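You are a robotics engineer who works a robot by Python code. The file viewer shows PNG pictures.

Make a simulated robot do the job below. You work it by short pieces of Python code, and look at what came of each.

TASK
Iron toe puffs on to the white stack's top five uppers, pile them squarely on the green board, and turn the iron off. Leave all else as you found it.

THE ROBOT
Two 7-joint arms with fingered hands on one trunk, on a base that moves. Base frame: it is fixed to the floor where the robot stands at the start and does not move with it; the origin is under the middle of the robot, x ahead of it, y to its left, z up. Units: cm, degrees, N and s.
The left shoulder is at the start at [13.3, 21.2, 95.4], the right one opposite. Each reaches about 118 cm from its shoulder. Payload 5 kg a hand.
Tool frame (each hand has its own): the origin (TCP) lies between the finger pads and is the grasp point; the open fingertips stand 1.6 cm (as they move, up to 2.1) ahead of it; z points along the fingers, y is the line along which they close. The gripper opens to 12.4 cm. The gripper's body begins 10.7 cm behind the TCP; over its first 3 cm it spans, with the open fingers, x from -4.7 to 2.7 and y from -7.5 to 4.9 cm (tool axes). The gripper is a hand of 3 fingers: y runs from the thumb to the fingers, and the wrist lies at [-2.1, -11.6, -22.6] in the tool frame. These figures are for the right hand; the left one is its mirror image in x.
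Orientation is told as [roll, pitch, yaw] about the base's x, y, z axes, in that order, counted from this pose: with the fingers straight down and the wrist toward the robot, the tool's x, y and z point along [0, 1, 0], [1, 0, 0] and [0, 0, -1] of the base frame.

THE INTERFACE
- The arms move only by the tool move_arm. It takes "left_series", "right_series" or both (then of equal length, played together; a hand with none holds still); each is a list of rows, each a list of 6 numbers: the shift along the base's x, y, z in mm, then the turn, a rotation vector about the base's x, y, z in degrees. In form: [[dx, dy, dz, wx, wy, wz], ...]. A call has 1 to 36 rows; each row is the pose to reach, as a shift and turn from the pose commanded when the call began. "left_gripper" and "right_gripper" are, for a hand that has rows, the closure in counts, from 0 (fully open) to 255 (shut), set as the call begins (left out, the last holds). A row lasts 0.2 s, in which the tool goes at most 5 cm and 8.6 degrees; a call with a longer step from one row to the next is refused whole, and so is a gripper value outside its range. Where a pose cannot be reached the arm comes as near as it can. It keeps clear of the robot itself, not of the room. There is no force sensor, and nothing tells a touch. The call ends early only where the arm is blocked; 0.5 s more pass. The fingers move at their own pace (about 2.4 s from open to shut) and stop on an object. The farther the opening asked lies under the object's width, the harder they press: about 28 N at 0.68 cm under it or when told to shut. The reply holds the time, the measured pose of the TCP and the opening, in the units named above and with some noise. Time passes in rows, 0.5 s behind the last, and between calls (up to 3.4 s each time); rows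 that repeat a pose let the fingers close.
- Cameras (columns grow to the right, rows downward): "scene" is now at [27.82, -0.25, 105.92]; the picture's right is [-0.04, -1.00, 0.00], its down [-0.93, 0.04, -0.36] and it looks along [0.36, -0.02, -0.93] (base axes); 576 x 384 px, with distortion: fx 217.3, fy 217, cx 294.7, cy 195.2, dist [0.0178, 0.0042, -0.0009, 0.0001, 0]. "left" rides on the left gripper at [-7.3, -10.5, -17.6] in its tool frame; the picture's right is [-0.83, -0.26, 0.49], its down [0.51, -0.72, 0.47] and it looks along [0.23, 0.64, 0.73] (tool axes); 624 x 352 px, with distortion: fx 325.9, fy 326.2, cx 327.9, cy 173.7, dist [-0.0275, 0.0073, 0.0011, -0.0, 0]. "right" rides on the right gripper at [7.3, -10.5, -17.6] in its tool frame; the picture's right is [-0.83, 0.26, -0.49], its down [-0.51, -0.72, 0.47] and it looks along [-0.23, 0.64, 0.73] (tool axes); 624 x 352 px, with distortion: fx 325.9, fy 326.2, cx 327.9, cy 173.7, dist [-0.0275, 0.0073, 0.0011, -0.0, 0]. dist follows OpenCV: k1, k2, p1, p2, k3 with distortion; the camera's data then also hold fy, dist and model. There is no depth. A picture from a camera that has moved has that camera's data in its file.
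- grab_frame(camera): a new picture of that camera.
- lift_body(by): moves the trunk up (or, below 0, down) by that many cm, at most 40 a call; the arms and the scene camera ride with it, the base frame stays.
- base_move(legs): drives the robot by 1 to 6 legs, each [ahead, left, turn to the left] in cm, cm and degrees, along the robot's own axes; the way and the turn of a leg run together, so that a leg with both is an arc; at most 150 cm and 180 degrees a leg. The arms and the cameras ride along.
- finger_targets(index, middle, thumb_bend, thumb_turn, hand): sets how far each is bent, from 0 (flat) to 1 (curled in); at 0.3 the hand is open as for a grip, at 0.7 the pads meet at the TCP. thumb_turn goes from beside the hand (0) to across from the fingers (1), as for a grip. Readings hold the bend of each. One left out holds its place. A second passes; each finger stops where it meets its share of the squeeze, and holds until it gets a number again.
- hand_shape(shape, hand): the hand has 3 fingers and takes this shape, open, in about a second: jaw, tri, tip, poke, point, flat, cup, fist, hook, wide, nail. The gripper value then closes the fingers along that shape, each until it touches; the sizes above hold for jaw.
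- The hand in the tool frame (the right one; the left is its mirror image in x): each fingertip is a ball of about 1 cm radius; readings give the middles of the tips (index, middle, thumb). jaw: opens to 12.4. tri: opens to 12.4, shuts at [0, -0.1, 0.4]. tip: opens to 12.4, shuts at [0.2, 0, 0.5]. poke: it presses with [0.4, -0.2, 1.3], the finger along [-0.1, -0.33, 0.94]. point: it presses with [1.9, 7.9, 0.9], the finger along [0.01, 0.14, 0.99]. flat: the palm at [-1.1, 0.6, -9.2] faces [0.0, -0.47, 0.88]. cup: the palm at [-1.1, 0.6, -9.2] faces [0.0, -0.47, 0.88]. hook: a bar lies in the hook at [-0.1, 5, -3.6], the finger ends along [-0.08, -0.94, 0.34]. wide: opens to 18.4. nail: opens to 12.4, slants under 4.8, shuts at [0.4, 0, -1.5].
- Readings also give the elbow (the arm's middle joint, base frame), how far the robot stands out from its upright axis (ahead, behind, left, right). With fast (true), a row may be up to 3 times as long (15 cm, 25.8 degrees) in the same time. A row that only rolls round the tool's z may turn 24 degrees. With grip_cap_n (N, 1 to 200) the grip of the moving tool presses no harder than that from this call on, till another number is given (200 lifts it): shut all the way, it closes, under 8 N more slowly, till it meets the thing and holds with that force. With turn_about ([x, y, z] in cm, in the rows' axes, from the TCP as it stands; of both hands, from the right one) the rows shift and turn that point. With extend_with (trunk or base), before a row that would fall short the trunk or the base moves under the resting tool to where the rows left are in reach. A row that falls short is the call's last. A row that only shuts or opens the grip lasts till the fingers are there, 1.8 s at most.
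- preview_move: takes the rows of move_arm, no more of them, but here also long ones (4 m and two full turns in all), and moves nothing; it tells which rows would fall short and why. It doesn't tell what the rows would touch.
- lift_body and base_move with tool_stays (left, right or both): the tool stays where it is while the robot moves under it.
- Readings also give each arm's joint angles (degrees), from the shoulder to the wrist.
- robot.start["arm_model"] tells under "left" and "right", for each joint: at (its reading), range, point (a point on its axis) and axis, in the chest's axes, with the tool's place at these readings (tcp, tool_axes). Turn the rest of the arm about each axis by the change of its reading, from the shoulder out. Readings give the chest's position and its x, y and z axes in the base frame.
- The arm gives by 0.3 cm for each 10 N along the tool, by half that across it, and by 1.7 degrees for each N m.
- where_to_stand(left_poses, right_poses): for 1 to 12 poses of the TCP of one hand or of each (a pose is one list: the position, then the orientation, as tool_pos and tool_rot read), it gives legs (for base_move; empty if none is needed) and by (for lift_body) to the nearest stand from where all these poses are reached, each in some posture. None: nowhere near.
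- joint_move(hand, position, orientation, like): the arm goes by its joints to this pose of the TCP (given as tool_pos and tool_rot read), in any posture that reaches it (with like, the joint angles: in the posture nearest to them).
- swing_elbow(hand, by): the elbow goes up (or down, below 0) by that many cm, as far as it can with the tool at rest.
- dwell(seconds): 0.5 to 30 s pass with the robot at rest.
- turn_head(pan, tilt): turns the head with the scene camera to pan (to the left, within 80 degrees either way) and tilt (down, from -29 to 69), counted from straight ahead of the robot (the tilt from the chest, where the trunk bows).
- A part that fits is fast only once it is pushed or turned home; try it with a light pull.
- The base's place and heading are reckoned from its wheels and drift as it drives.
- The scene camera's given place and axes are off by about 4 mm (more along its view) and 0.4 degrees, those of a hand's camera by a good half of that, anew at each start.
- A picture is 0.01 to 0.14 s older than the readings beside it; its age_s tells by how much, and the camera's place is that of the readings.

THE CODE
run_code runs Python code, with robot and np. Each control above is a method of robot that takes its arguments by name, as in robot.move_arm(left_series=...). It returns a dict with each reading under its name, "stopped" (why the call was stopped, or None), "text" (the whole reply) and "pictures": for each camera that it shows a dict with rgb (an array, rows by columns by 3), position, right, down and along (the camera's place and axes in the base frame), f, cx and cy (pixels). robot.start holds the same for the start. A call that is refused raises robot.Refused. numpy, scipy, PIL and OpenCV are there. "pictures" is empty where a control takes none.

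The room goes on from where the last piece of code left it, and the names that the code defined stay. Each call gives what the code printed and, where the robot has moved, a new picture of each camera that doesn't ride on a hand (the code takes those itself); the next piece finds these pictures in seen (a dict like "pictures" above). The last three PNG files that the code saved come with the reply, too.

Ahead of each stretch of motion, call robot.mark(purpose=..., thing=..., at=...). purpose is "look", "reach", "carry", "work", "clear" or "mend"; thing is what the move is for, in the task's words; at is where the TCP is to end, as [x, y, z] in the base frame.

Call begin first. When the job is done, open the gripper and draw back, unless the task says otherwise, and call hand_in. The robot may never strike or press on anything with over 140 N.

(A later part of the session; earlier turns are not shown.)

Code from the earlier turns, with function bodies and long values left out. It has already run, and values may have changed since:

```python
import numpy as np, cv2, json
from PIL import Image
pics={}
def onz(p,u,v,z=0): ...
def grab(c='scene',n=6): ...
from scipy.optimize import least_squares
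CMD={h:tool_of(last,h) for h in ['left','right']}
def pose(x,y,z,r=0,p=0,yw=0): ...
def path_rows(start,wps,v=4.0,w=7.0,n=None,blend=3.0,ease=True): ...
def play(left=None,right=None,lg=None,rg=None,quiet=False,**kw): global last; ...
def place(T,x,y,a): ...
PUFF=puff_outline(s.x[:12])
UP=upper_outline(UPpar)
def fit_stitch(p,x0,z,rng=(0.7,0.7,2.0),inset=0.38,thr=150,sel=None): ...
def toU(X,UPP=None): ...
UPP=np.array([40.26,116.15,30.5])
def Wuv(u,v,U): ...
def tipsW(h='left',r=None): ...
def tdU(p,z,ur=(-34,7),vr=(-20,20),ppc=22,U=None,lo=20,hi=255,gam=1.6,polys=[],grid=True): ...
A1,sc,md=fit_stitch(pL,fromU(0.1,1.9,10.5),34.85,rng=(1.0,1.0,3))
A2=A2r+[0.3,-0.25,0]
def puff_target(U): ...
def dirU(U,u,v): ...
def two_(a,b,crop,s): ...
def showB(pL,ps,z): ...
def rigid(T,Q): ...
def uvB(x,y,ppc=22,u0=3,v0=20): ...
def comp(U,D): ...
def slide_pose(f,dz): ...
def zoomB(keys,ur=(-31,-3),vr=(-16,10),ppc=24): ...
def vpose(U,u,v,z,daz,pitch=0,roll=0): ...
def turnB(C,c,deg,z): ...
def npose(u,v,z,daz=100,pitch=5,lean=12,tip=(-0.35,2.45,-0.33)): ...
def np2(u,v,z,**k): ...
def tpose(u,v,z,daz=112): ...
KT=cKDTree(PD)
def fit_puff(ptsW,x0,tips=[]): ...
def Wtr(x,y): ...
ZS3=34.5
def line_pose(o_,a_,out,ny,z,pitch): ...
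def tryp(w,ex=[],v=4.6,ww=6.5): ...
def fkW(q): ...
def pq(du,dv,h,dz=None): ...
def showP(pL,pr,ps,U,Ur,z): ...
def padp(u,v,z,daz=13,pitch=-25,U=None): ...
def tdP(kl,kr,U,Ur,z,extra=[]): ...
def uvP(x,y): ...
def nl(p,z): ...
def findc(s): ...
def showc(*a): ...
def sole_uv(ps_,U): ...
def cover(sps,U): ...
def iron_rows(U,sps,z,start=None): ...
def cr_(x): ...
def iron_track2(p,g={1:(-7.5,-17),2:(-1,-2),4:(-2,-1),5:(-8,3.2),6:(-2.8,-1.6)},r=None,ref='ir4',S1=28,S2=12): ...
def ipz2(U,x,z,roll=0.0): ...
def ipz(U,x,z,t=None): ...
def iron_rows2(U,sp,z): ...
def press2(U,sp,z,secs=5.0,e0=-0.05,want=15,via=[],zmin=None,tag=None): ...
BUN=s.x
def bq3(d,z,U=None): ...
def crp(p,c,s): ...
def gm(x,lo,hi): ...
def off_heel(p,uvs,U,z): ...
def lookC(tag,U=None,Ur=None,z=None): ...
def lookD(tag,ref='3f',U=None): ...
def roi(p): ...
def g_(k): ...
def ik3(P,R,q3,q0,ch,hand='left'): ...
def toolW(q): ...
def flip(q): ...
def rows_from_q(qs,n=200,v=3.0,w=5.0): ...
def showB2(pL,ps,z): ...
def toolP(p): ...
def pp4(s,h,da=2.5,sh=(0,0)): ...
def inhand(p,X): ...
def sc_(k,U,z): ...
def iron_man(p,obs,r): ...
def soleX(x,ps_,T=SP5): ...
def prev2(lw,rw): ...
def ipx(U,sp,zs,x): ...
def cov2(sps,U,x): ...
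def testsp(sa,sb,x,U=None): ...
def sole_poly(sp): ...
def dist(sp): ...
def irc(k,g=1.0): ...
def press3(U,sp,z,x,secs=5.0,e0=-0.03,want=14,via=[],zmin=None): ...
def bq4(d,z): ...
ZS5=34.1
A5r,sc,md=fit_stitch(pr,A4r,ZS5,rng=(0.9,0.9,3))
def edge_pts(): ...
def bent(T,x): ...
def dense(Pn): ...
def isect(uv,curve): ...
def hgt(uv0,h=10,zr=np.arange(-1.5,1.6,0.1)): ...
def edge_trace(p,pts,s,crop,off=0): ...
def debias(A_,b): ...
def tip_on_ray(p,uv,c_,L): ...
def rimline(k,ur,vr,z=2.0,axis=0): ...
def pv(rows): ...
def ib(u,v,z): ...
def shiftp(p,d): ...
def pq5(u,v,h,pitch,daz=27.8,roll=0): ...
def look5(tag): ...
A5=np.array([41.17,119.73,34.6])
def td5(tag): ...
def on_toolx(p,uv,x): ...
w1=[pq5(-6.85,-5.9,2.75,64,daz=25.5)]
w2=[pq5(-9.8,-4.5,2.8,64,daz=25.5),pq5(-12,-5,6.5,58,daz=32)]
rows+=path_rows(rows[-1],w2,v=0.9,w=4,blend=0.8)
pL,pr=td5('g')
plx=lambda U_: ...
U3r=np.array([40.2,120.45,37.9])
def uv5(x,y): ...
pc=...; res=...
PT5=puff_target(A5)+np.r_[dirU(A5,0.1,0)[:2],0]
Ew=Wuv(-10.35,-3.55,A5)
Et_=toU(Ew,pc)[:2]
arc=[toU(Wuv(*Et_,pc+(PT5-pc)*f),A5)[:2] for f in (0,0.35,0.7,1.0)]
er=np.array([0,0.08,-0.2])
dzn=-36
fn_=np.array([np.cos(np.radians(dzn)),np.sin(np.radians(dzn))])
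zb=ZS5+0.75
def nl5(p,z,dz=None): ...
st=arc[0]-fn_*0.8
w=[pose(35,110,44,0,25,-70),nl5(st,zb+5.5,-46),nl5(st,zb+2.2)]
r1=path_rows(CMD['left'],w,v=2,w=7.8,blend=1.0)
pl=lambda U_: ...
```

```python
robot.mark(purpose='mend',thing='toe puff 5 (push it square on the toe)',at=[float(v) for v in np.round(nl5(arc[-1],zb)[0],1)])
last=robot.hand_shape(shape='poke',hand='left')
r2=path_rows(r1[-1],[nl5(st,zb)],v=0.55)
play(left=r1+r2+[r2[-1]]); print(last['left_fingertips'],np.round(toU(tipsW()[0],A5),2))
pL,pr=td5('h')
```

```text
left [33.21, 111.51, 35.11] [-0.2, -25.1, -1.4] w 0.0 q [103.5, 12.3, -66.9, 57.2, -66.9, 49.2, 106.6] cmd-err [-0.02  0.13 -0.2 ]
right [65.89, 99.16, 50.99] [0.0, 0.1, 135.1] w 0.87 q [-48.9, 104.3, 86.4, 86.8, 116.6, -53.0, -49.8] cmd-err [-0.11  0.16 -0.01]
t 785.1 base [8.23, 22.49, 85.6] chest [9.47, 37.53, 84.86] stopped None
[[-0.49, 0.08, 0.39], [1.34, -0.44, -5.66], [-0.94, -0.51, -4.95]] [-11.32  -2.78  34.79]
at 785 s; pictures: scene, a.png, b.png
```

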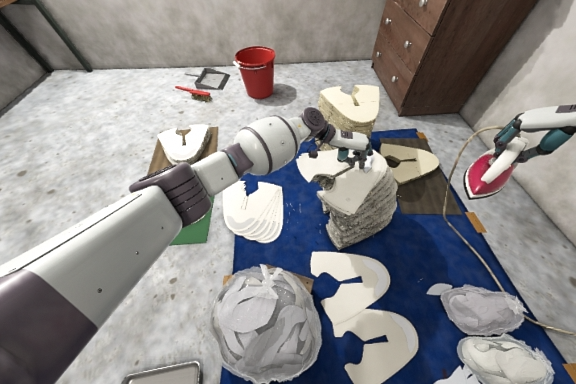

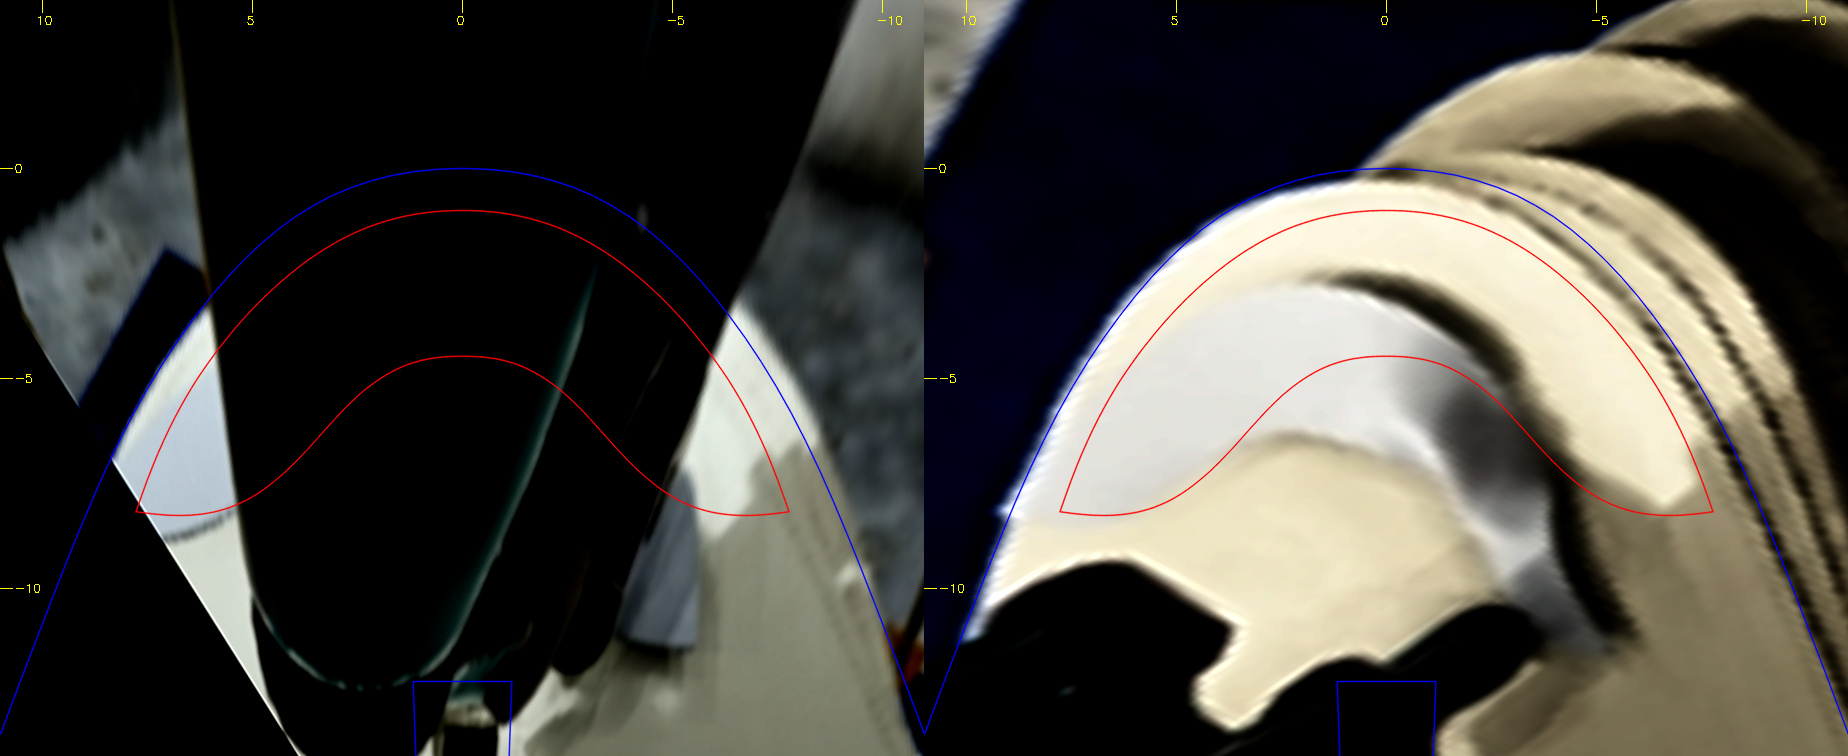

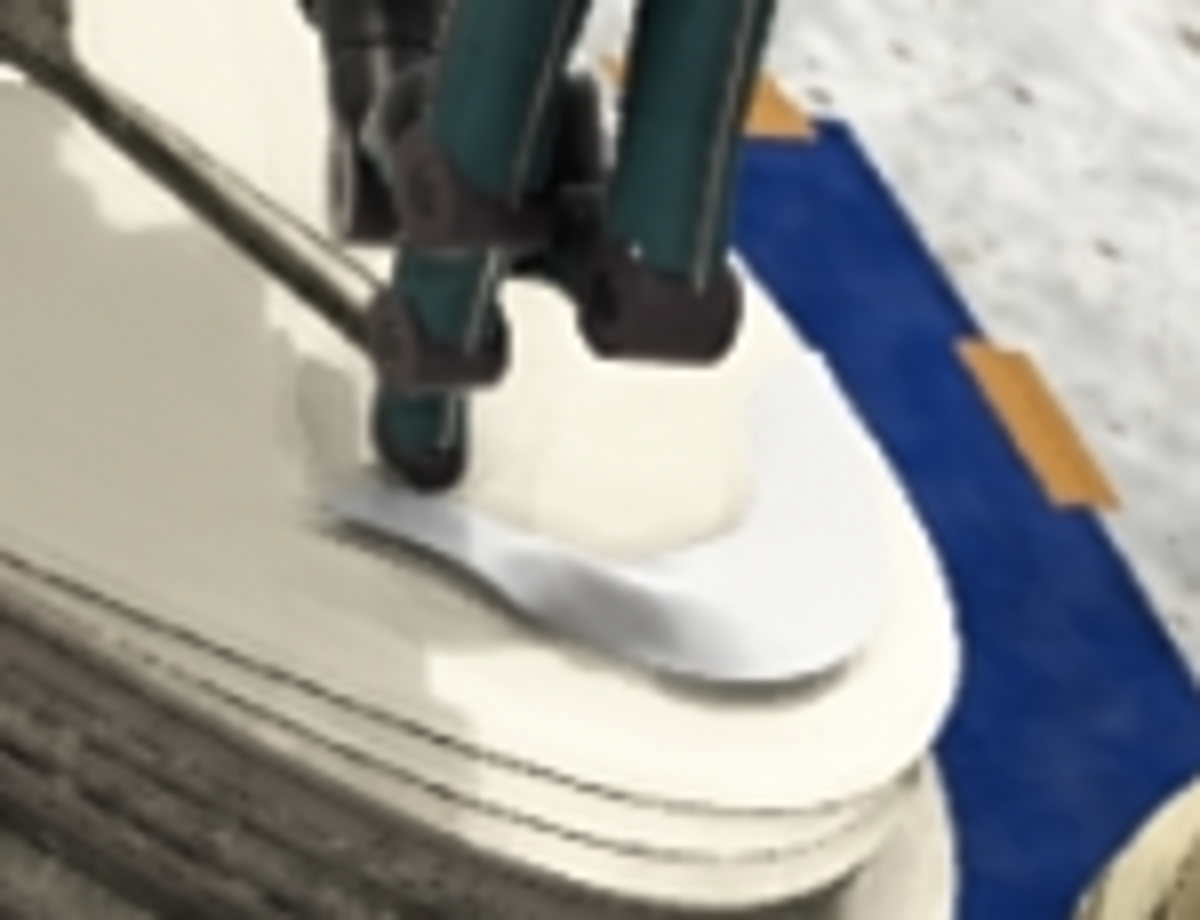

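```python
pr=pics['rp5h']=grab('right',24); ps=pics['sp5h']=grab('scene',20)
Image.fromarray(np.vstack([gm(crp(pics[k],(70,0,350,125),5.5),60,255) for k in ('rs5','rp5h')])).save('a.png')
Image.fromarray(np.hstack([gm(crp(pics[k],(290,135,405,225),8),60,255) for k in ('st5k','sp5h')])).save('b.png')
Image.fromarray(pics['p5h']['rgb']).resize((1248,704),Image.BICUBIC).save('c.png')
print(last['left_elbow'],np.round(toU(np.array(pics['p5h']['position']),A5),1))
print('bundle slit end in A5',np.round([toU(Wuv(-12.2,s,BUN),A5r) for s in (-1.2,1.2)],1))
```

```text
[-15.53, 80.86, 57.72] [-29.2   2.   46.7]
bundle slit end in A5 [[-12.   -2.4]
 [-11.6  -0. ]]
at 785 s; pictures: a.png, b.png, c.png
```

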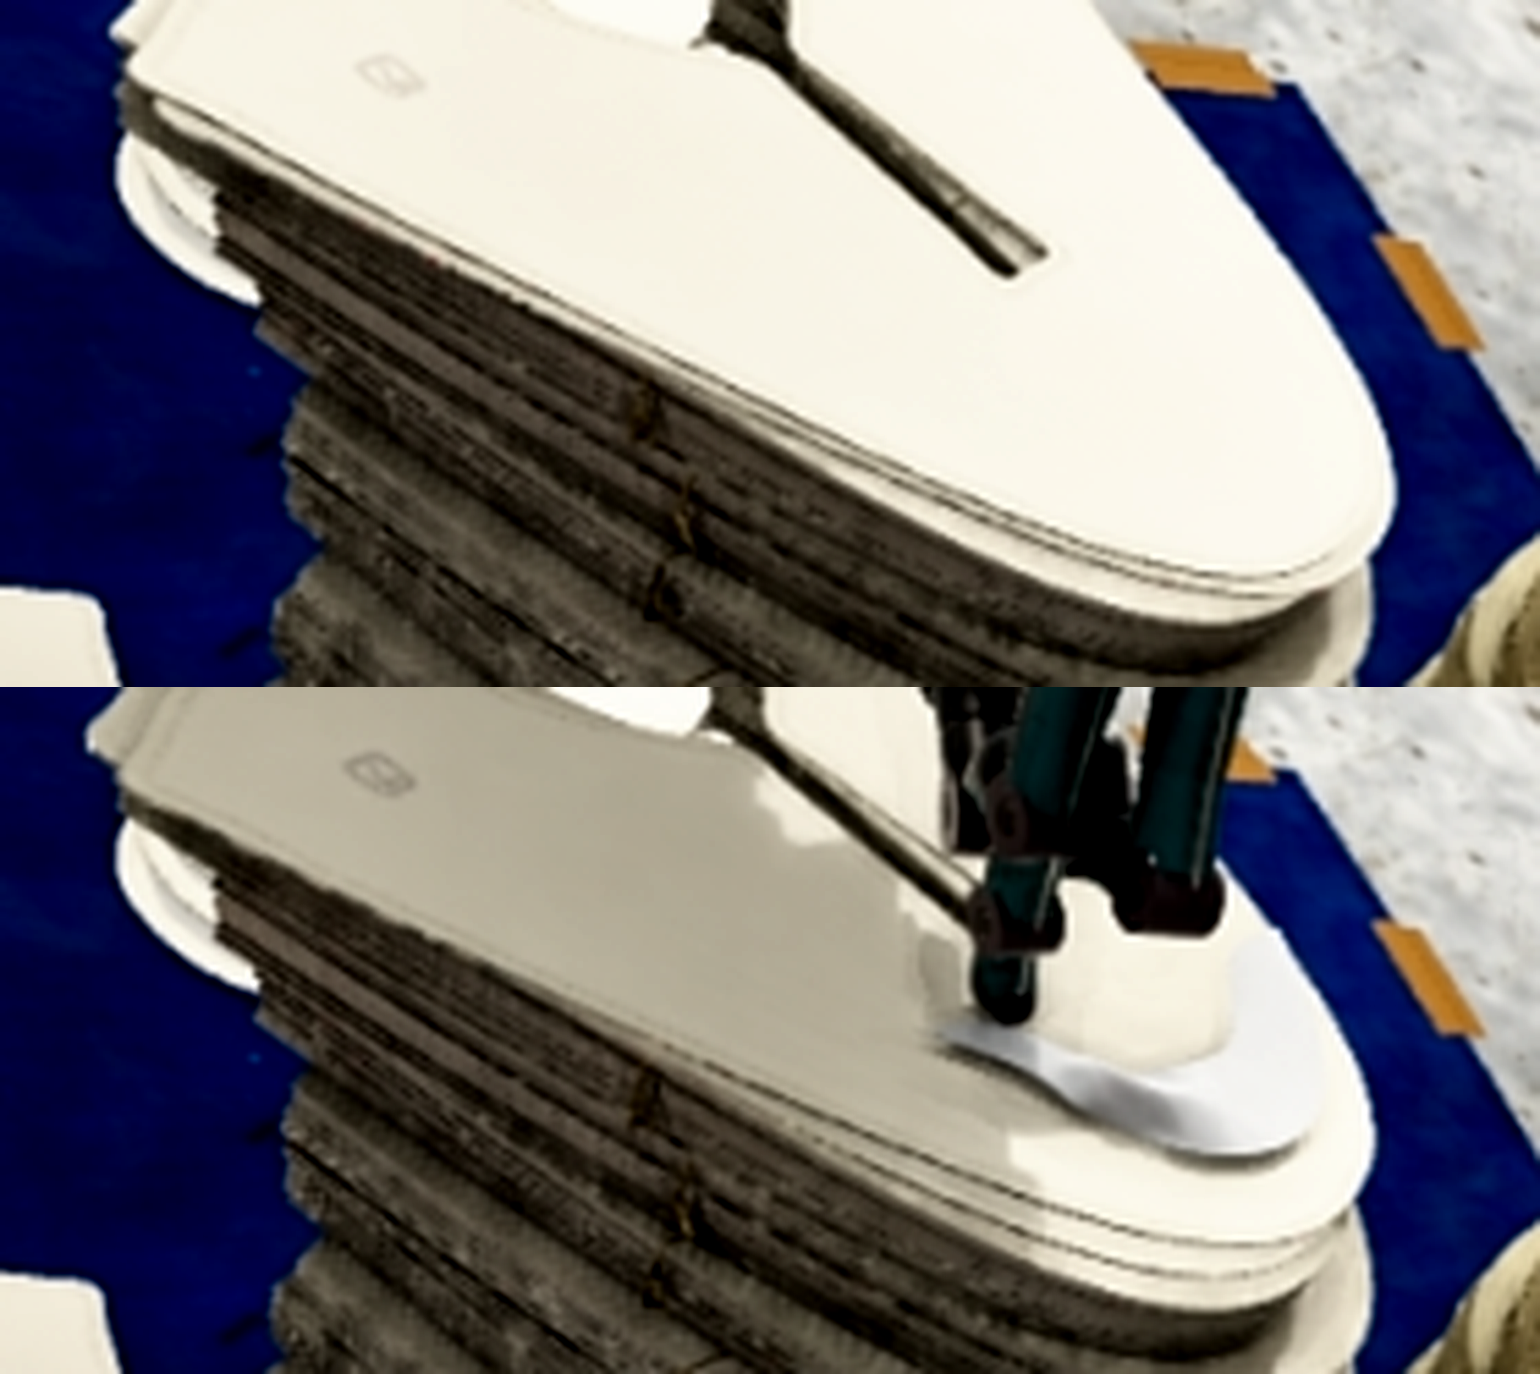

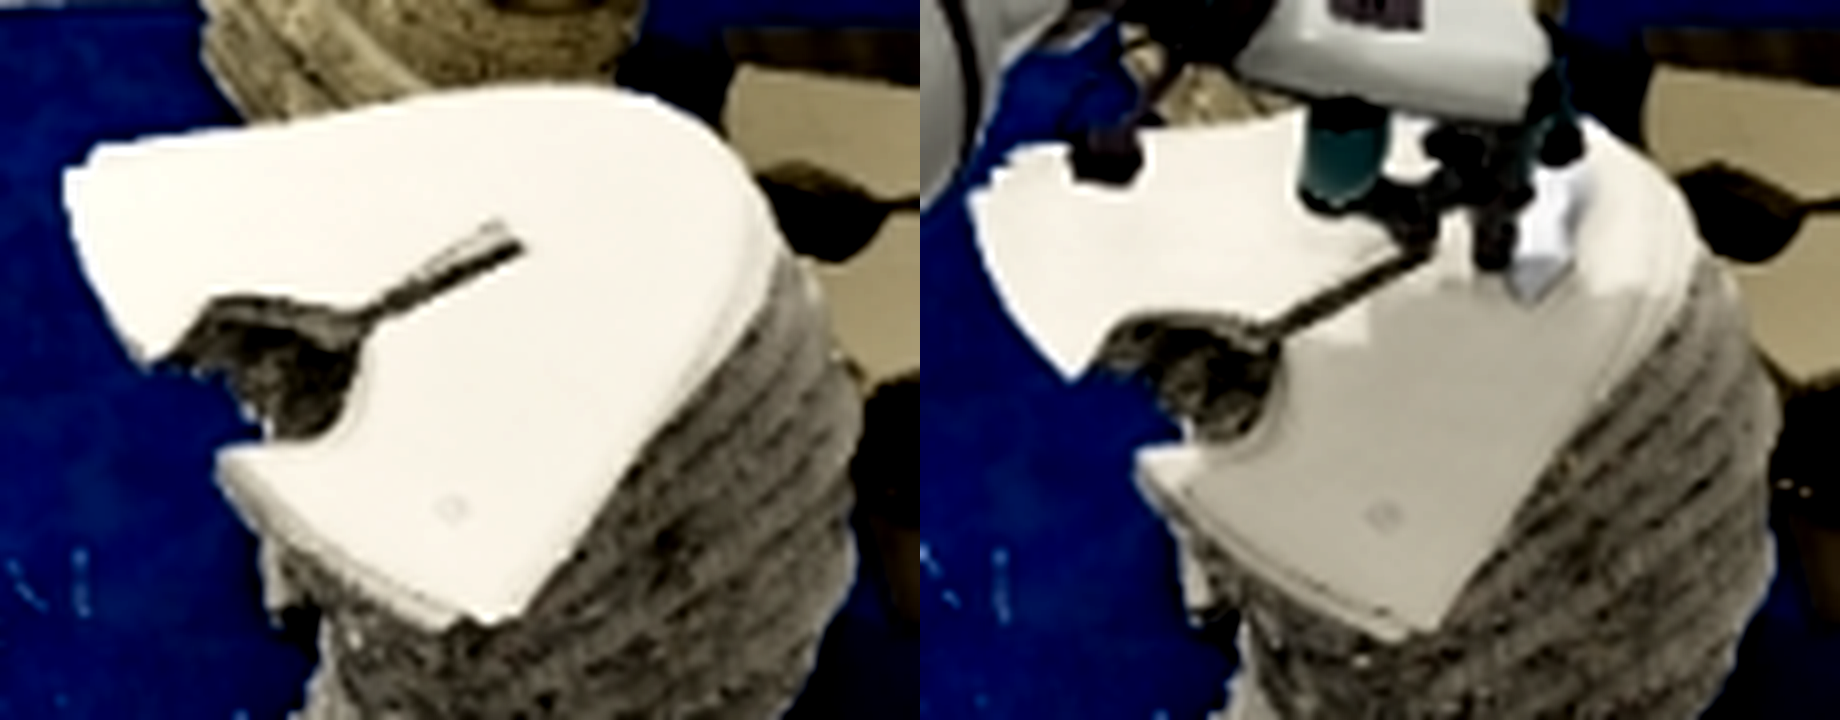

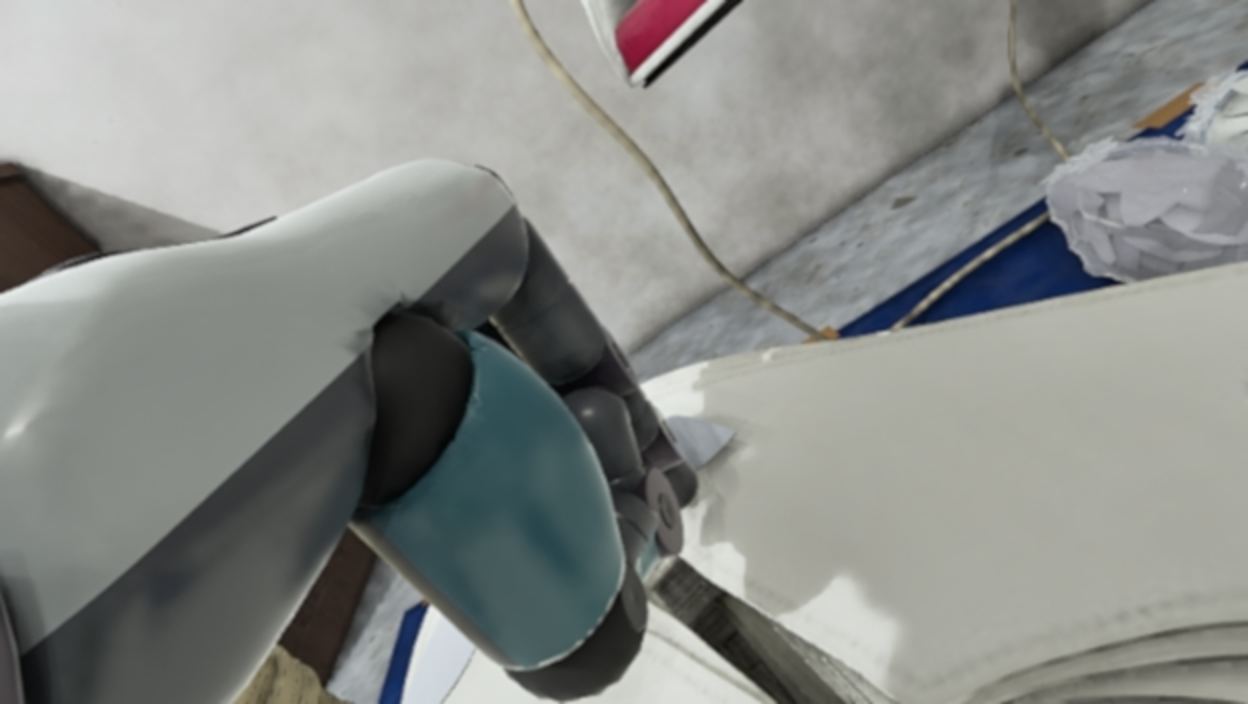

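```python
A5r_old=A5r.copy(); A5_old=A5.copy()
pr=grab('right',50); pics['rp5h']=pr
def fit_edge(p,x0,z,pts):
    W=np.array([onz(p,*q,z)[:2] for q in pts]); 
    def res(x):
        S=(place(UP,*x)*100).astype(np.float32); return [cv2.pointPolygonTest(S,(float(a*100),float(b*100)),True)/100 for a,b in W]
    s=least_squares(res,x0,diff_step=2e-4); return s.x,np.round(s.fun,2)
for x0 in (A5r_old+[-0.9,-0.1,2.8],):
    An,sc,md=fit_stitch(pr,x0,ZS5,rng=(0.9,0.9,2.5),thr=110); print(An,sc,md)
Image.fromarray(np.hstack([tdU(pr,ZS5,ur=(-31,3),vr=(-17,13),ppc=30,U=An,polys=[(place(UP,*An),(255,0,0))],lo=100,hi=255,gam=1.2),tdU(pics['rs5'],ZS5,ur=(-31,3),vr=(-17,13),ppc=30,U=A5r_old,polys=[(place(UP,*A5r_old),(255,0,0))],lo=100,hi=255,gam=1.2)])).save('a.png')
print(UPP,A1,A2,np.round(Wuv(-17,0,A1),1),np.round(Wuv(-17,0,UPP),1),np.round(Wuv(-17,0,An),1),np.round(Wuv(-17,0,BUN),1))
```

```text
[ 39.96 120.35  37.75] -1026.8443612247634 15.164259050498657
[ 40.26 116.15  30.5 ] [ 39.56 117.99  41.35] [ 40.15 118.13  42.15] [ 26.8 106.8] [ 25.6 107.5] [ 26.5 109.9] [ 27.4 110.2]
at 785 s; pictures: a.png
```

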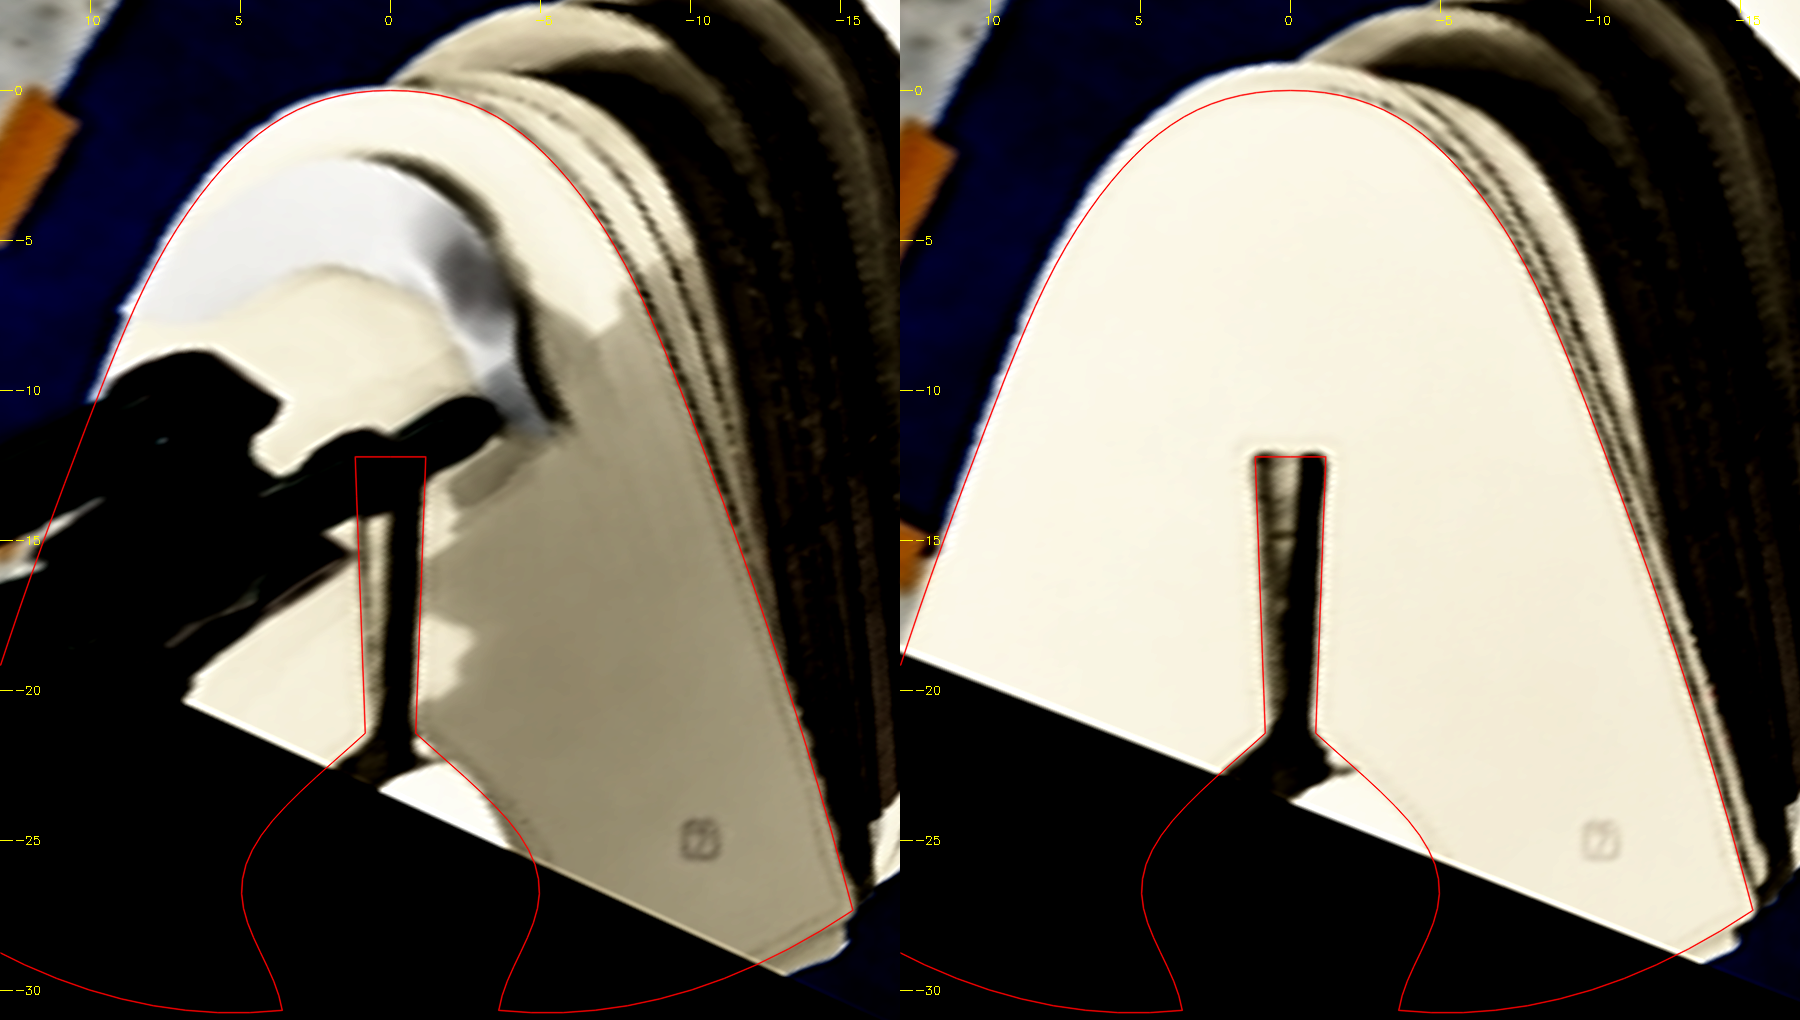

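```python
A5r=An.copy(); A5=np.r_[A5r[:2]+(A5_old[:2]-A5r_old[:2]),A5r[2]]
print(A5,np.round(toU(tipsW()[0],A5),2),np.round(st-fn_*0.5,2))
pL=grab('left',24); pics['p5h']=pL
Image.fromarray(gm(crp(pL,(315,195,395,275),12),60,210)).save('b.png')
Image.fromarray(gm(crp(pr,(230,40,300,90),16),40,255)).save('a.png')
Image.fromarray(np.hstack([tdU(pL,ZS5+0.1,ur=(-15,-5),vr=(-9,1),ppc=70,U=A5,lo=40,hi=220,gam=1.0),tdU(pr,ZS5+0.1,ur=(-15,-5),vr=(-9,1),ppc=70,U=A5r,lo=40,hi=255,gam=1.0)])).save('c.png')
```

```text
[ 40.39 120.15  37.75] [-11.09  -2.97  34.79] [-11.4   -2.79]
at 785 s; pictures: b.png, a.png, c.png
```

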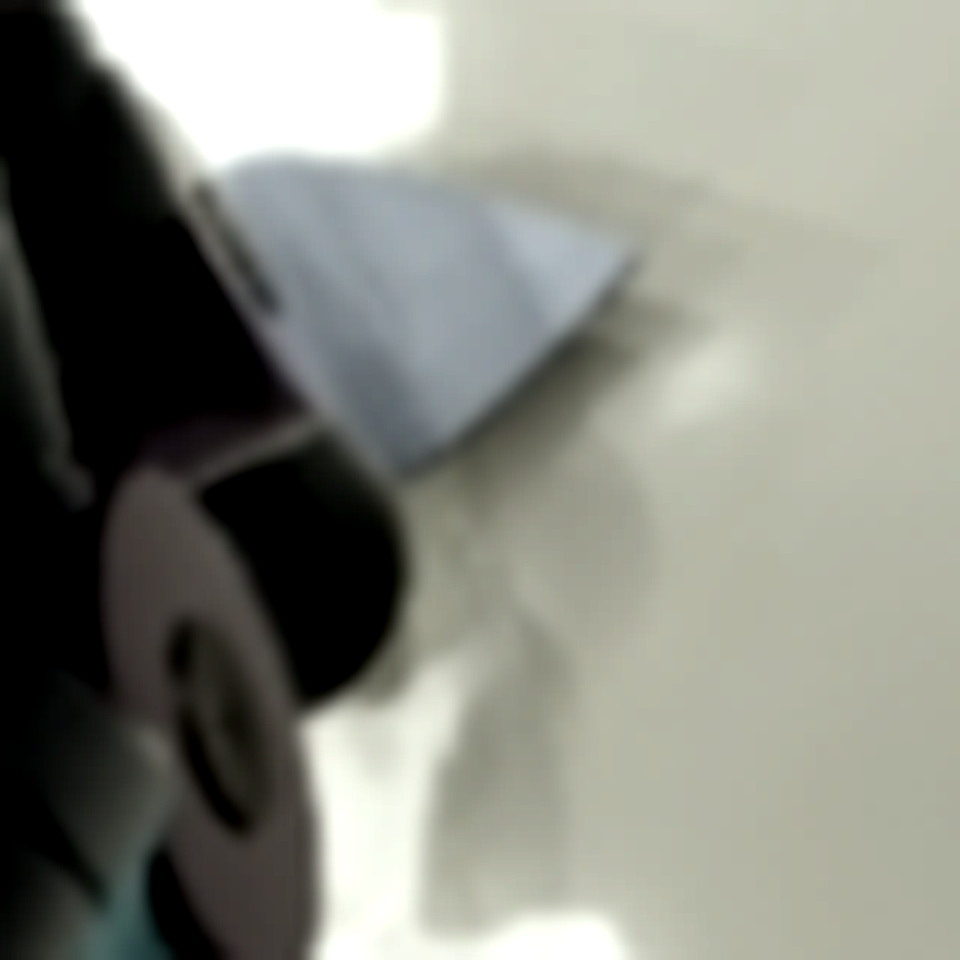

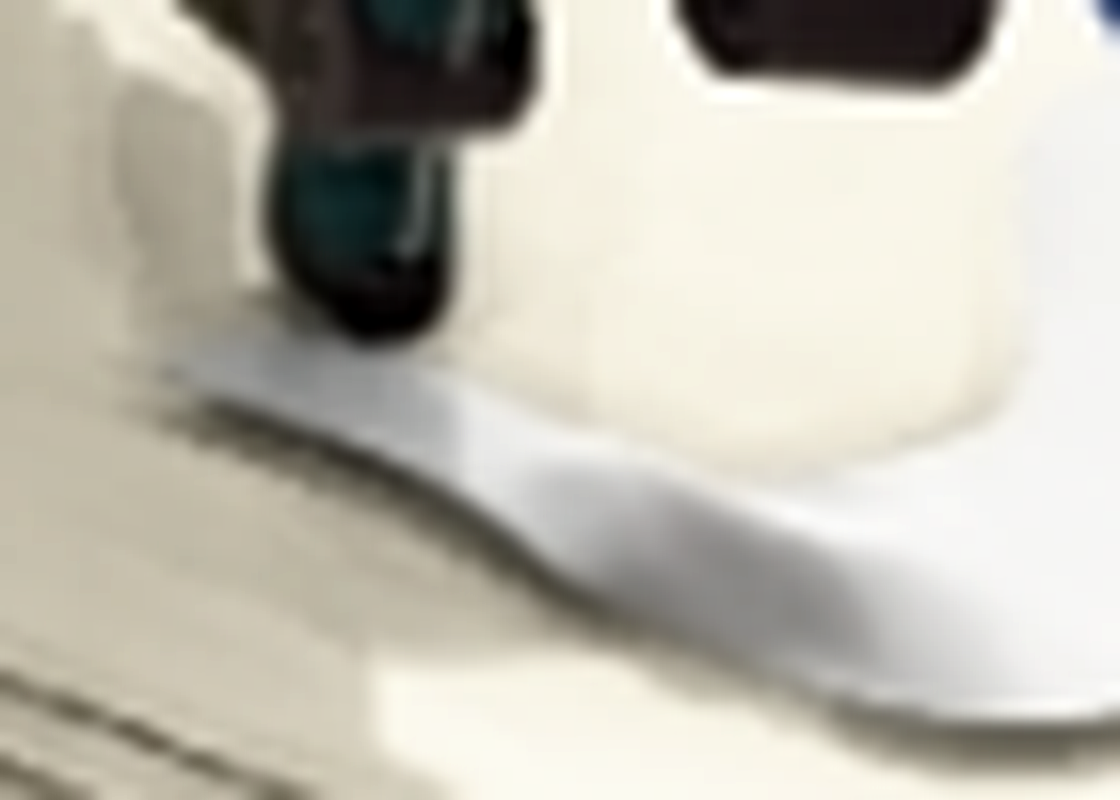

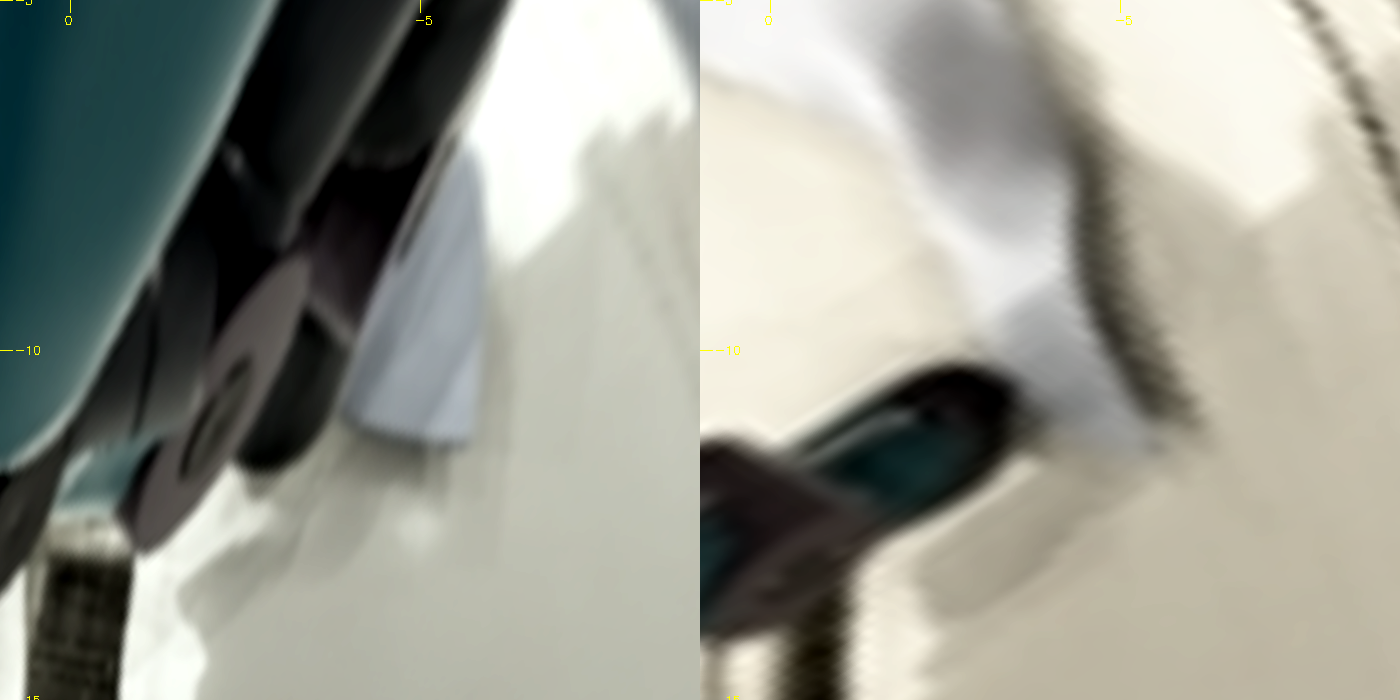

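```python
import inspect, linecache
pL,pr=td5('s0')
print(fn_)
print(last['left_fingertips'])
```

```text
[ 0.81 -0.59]
[[-0.49, 0.08, 0.39], [1.34, -0.44, -5.66], [-0.94, -0.51, -4.95]]
at 785 s; pictures: a.png, b.png
```

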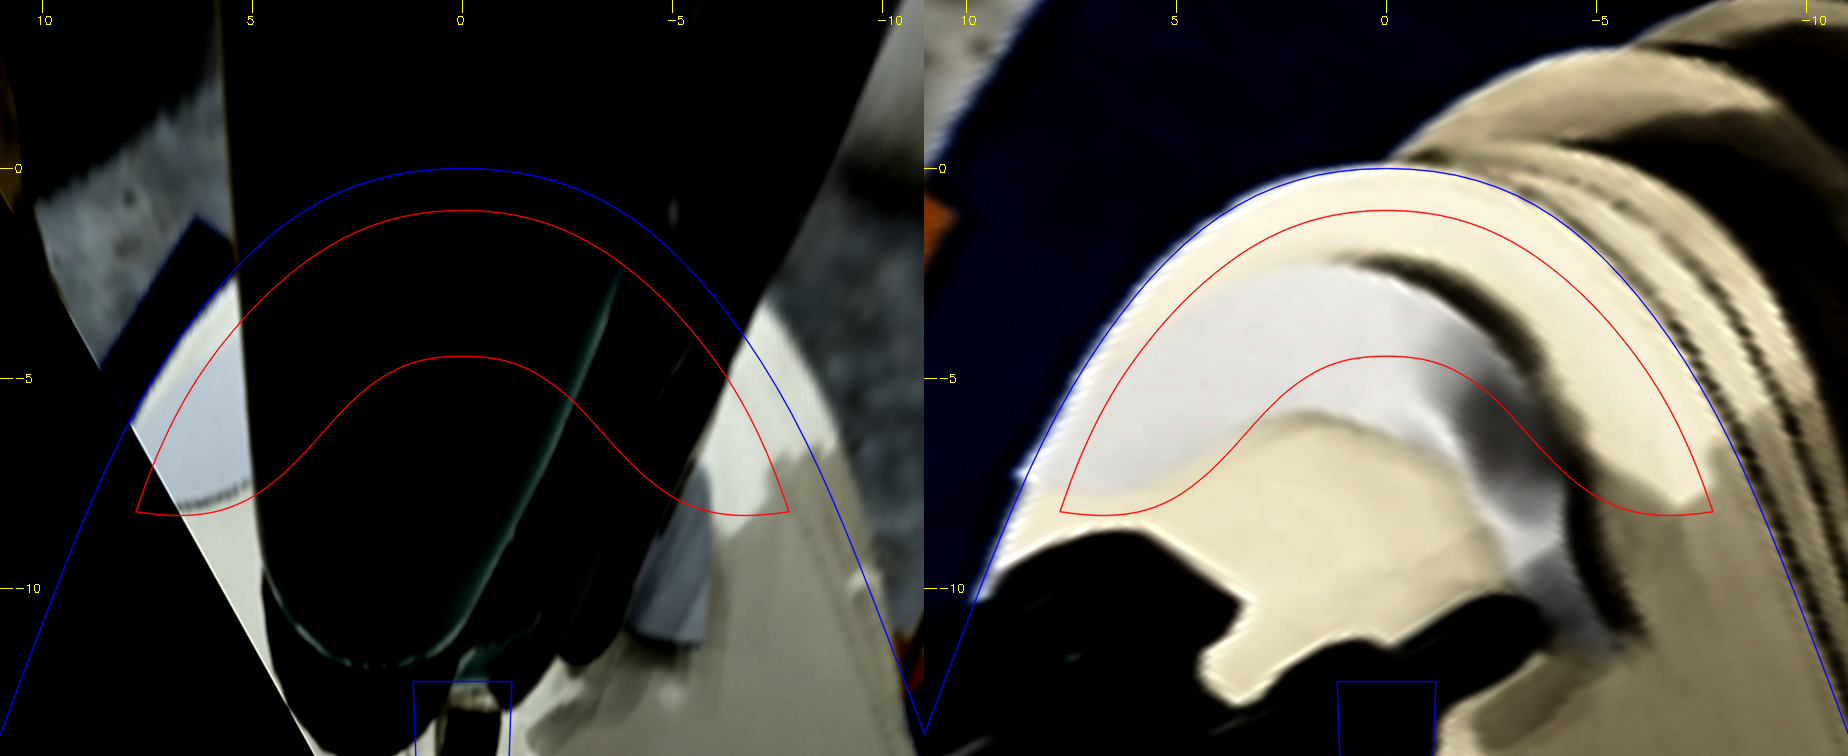

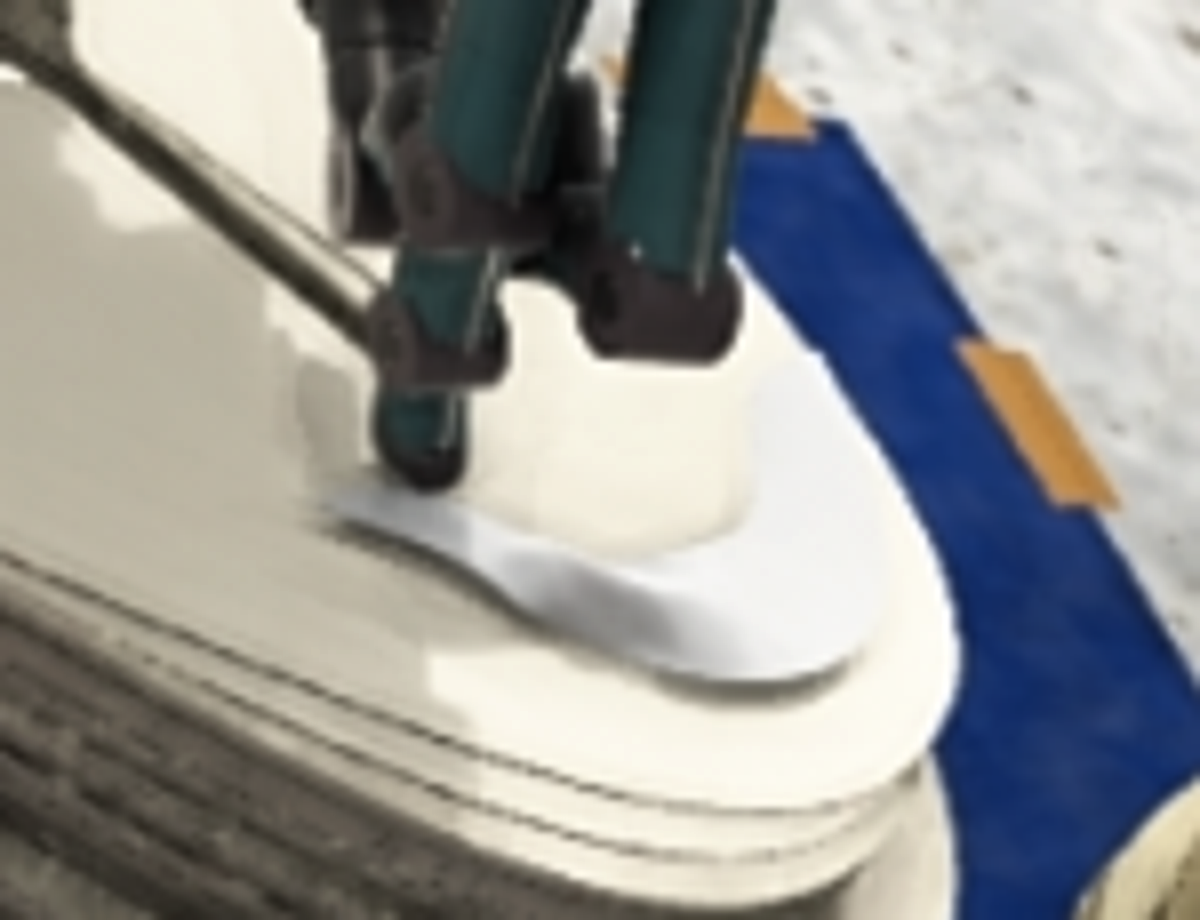

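```python
print(zb, ZS5+0.75)
w=[nl5(arc[0],zb),nl5(arc[1],zb),nl5(arc[2],zb)]
robot.mark(purpose='mend',thing='fifth toe puff',at=[float(x) for x in w[-1][0]])
play(left=path_rows(CMD['left'],w,v=0.4,blend=0.3))
pL,pr=td5('s1')
```

```text
34.85 34.85
left [35.44, 111.57, 35.29] [0.2, -24.9, 1.6] w 0.0 q [103.7, 11.3, -68.3, 58.2, -69.1, 44.7, 110.6] cmd-err [ 0.01  0.14 -0.02]
right [65.89, 99.16, 50.99] [0.0, 0.1, 135.1] w 0.87 q [-48.9, 104.3, 86.4, 86.8, 116.6, -53.0, -49.8] cmd-err [-0.11  0.16 -0.01]
t 787.1 base [8.23, 22.49, 85.6] chest [9.48, 37.53, 84.86] stopped None
at 787 s; pictures: scene, a.png, b.png
```

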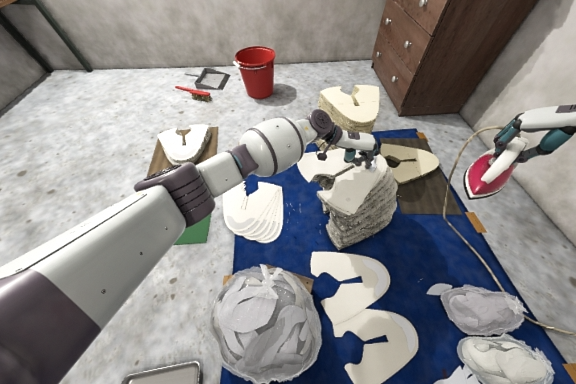

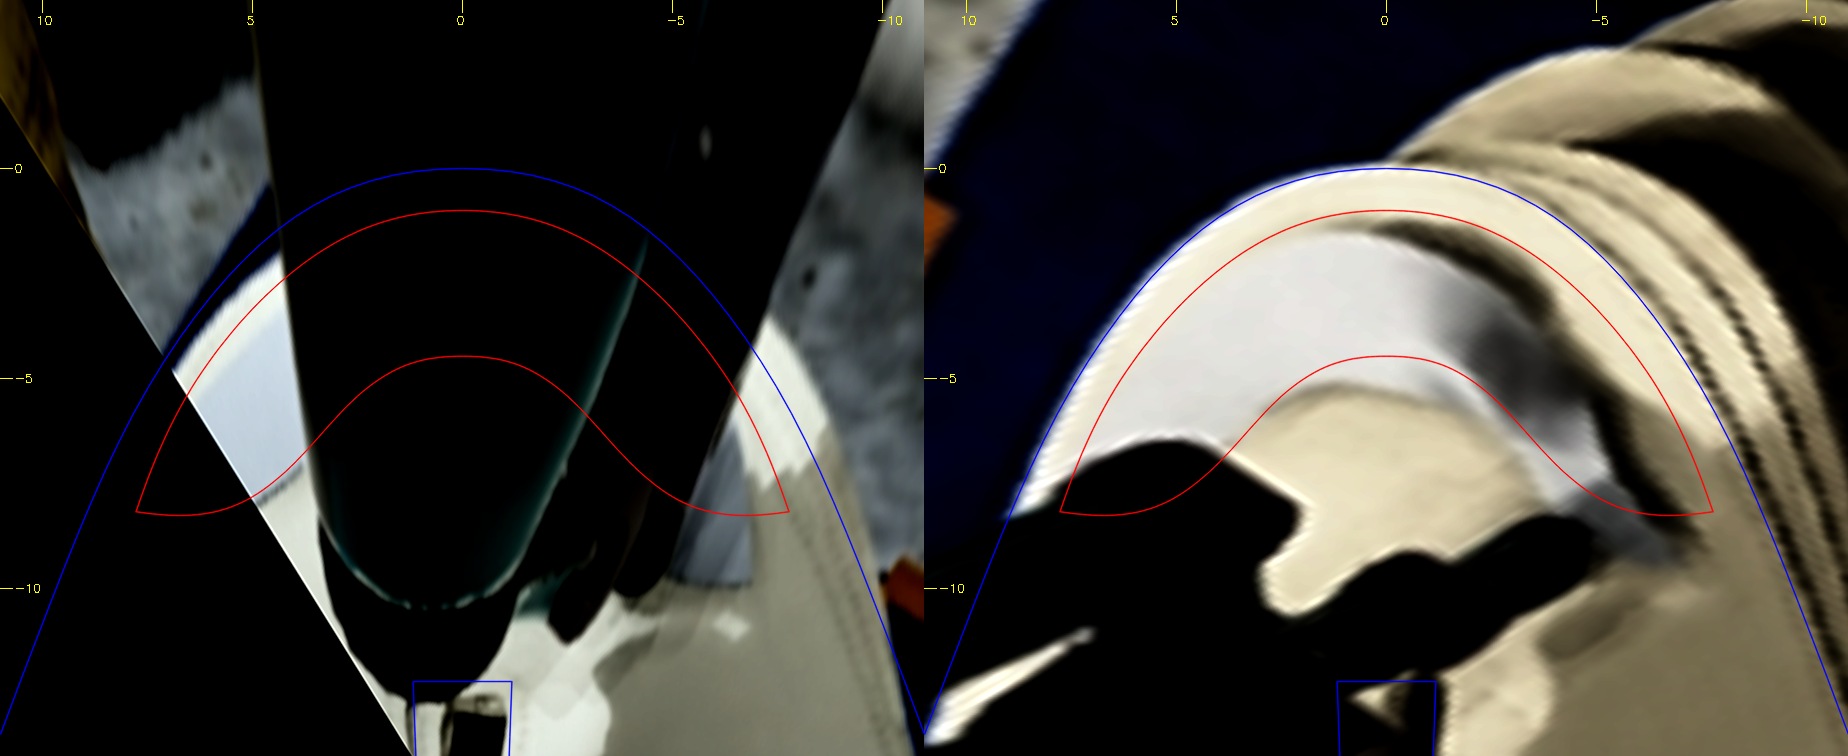

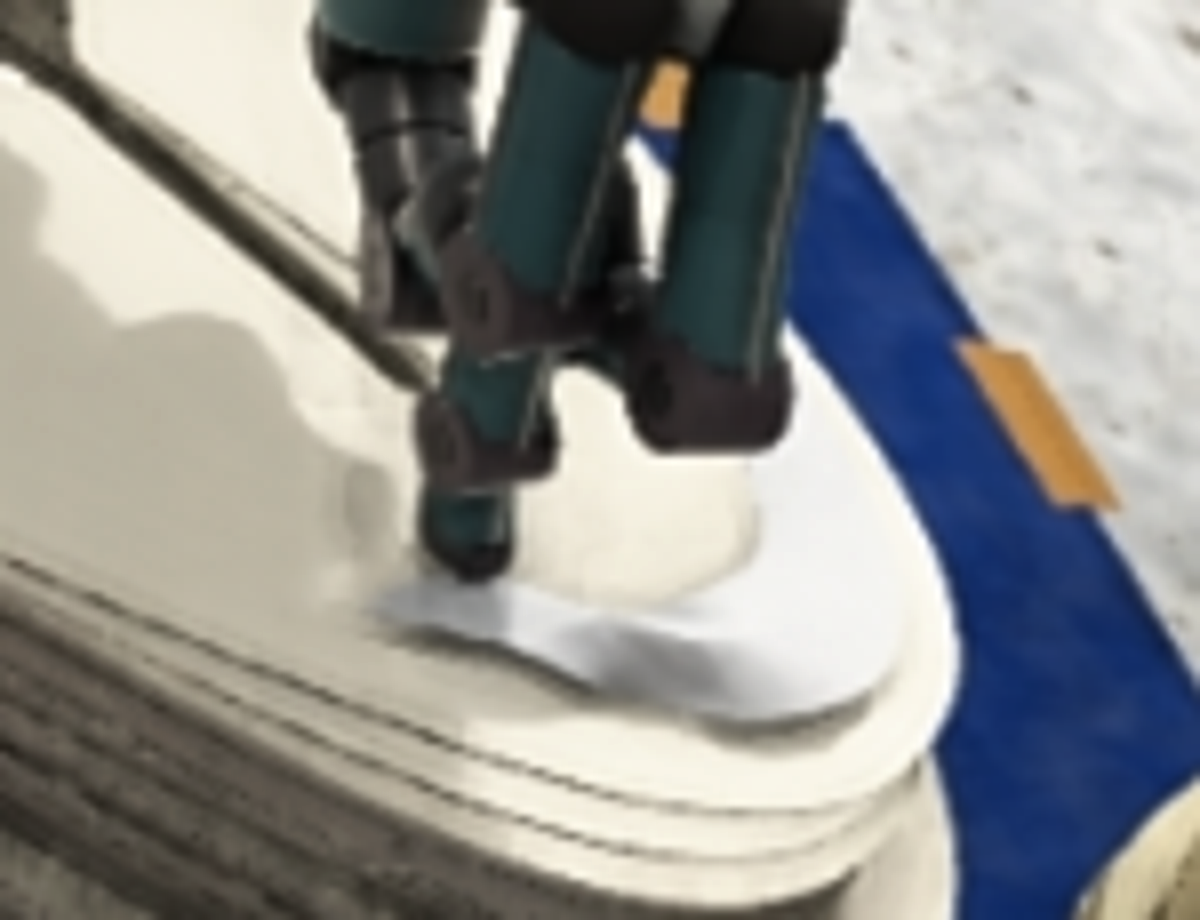

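```python
pl=lambda U_:[(place(UP,*U_),(0,0,255)),(place(PUFF,*puff_target(U_)),(255,0,0))]
a=tdU(pr,ZS5+0.1,ur=(-12,2),vr=(-10,10),ppc=48,U=A5r,polys=pl(A5r),lo=150,hi=255,gam=2.5)
# colour difference b-r
p2=dict(pr); rgb=pr['rgb'].astype(float); d=np.clip((rgb[...,2]-rgb[...,0])*5+190,0,255); p2['rgb']=np.dstack([d,d,d]).astype(np.uint8)
b=tdU(p2,ZS5+0.1,ur=(-12,2),vr=(-10,10),ppc=48,U=A5r,polys=pl(A5r),lo=0,hi=255,gam=1)
Image.fromarray(np.hstack([a,b])).save('a.png')
```

```text
at 787 s; pictures: a.png
```

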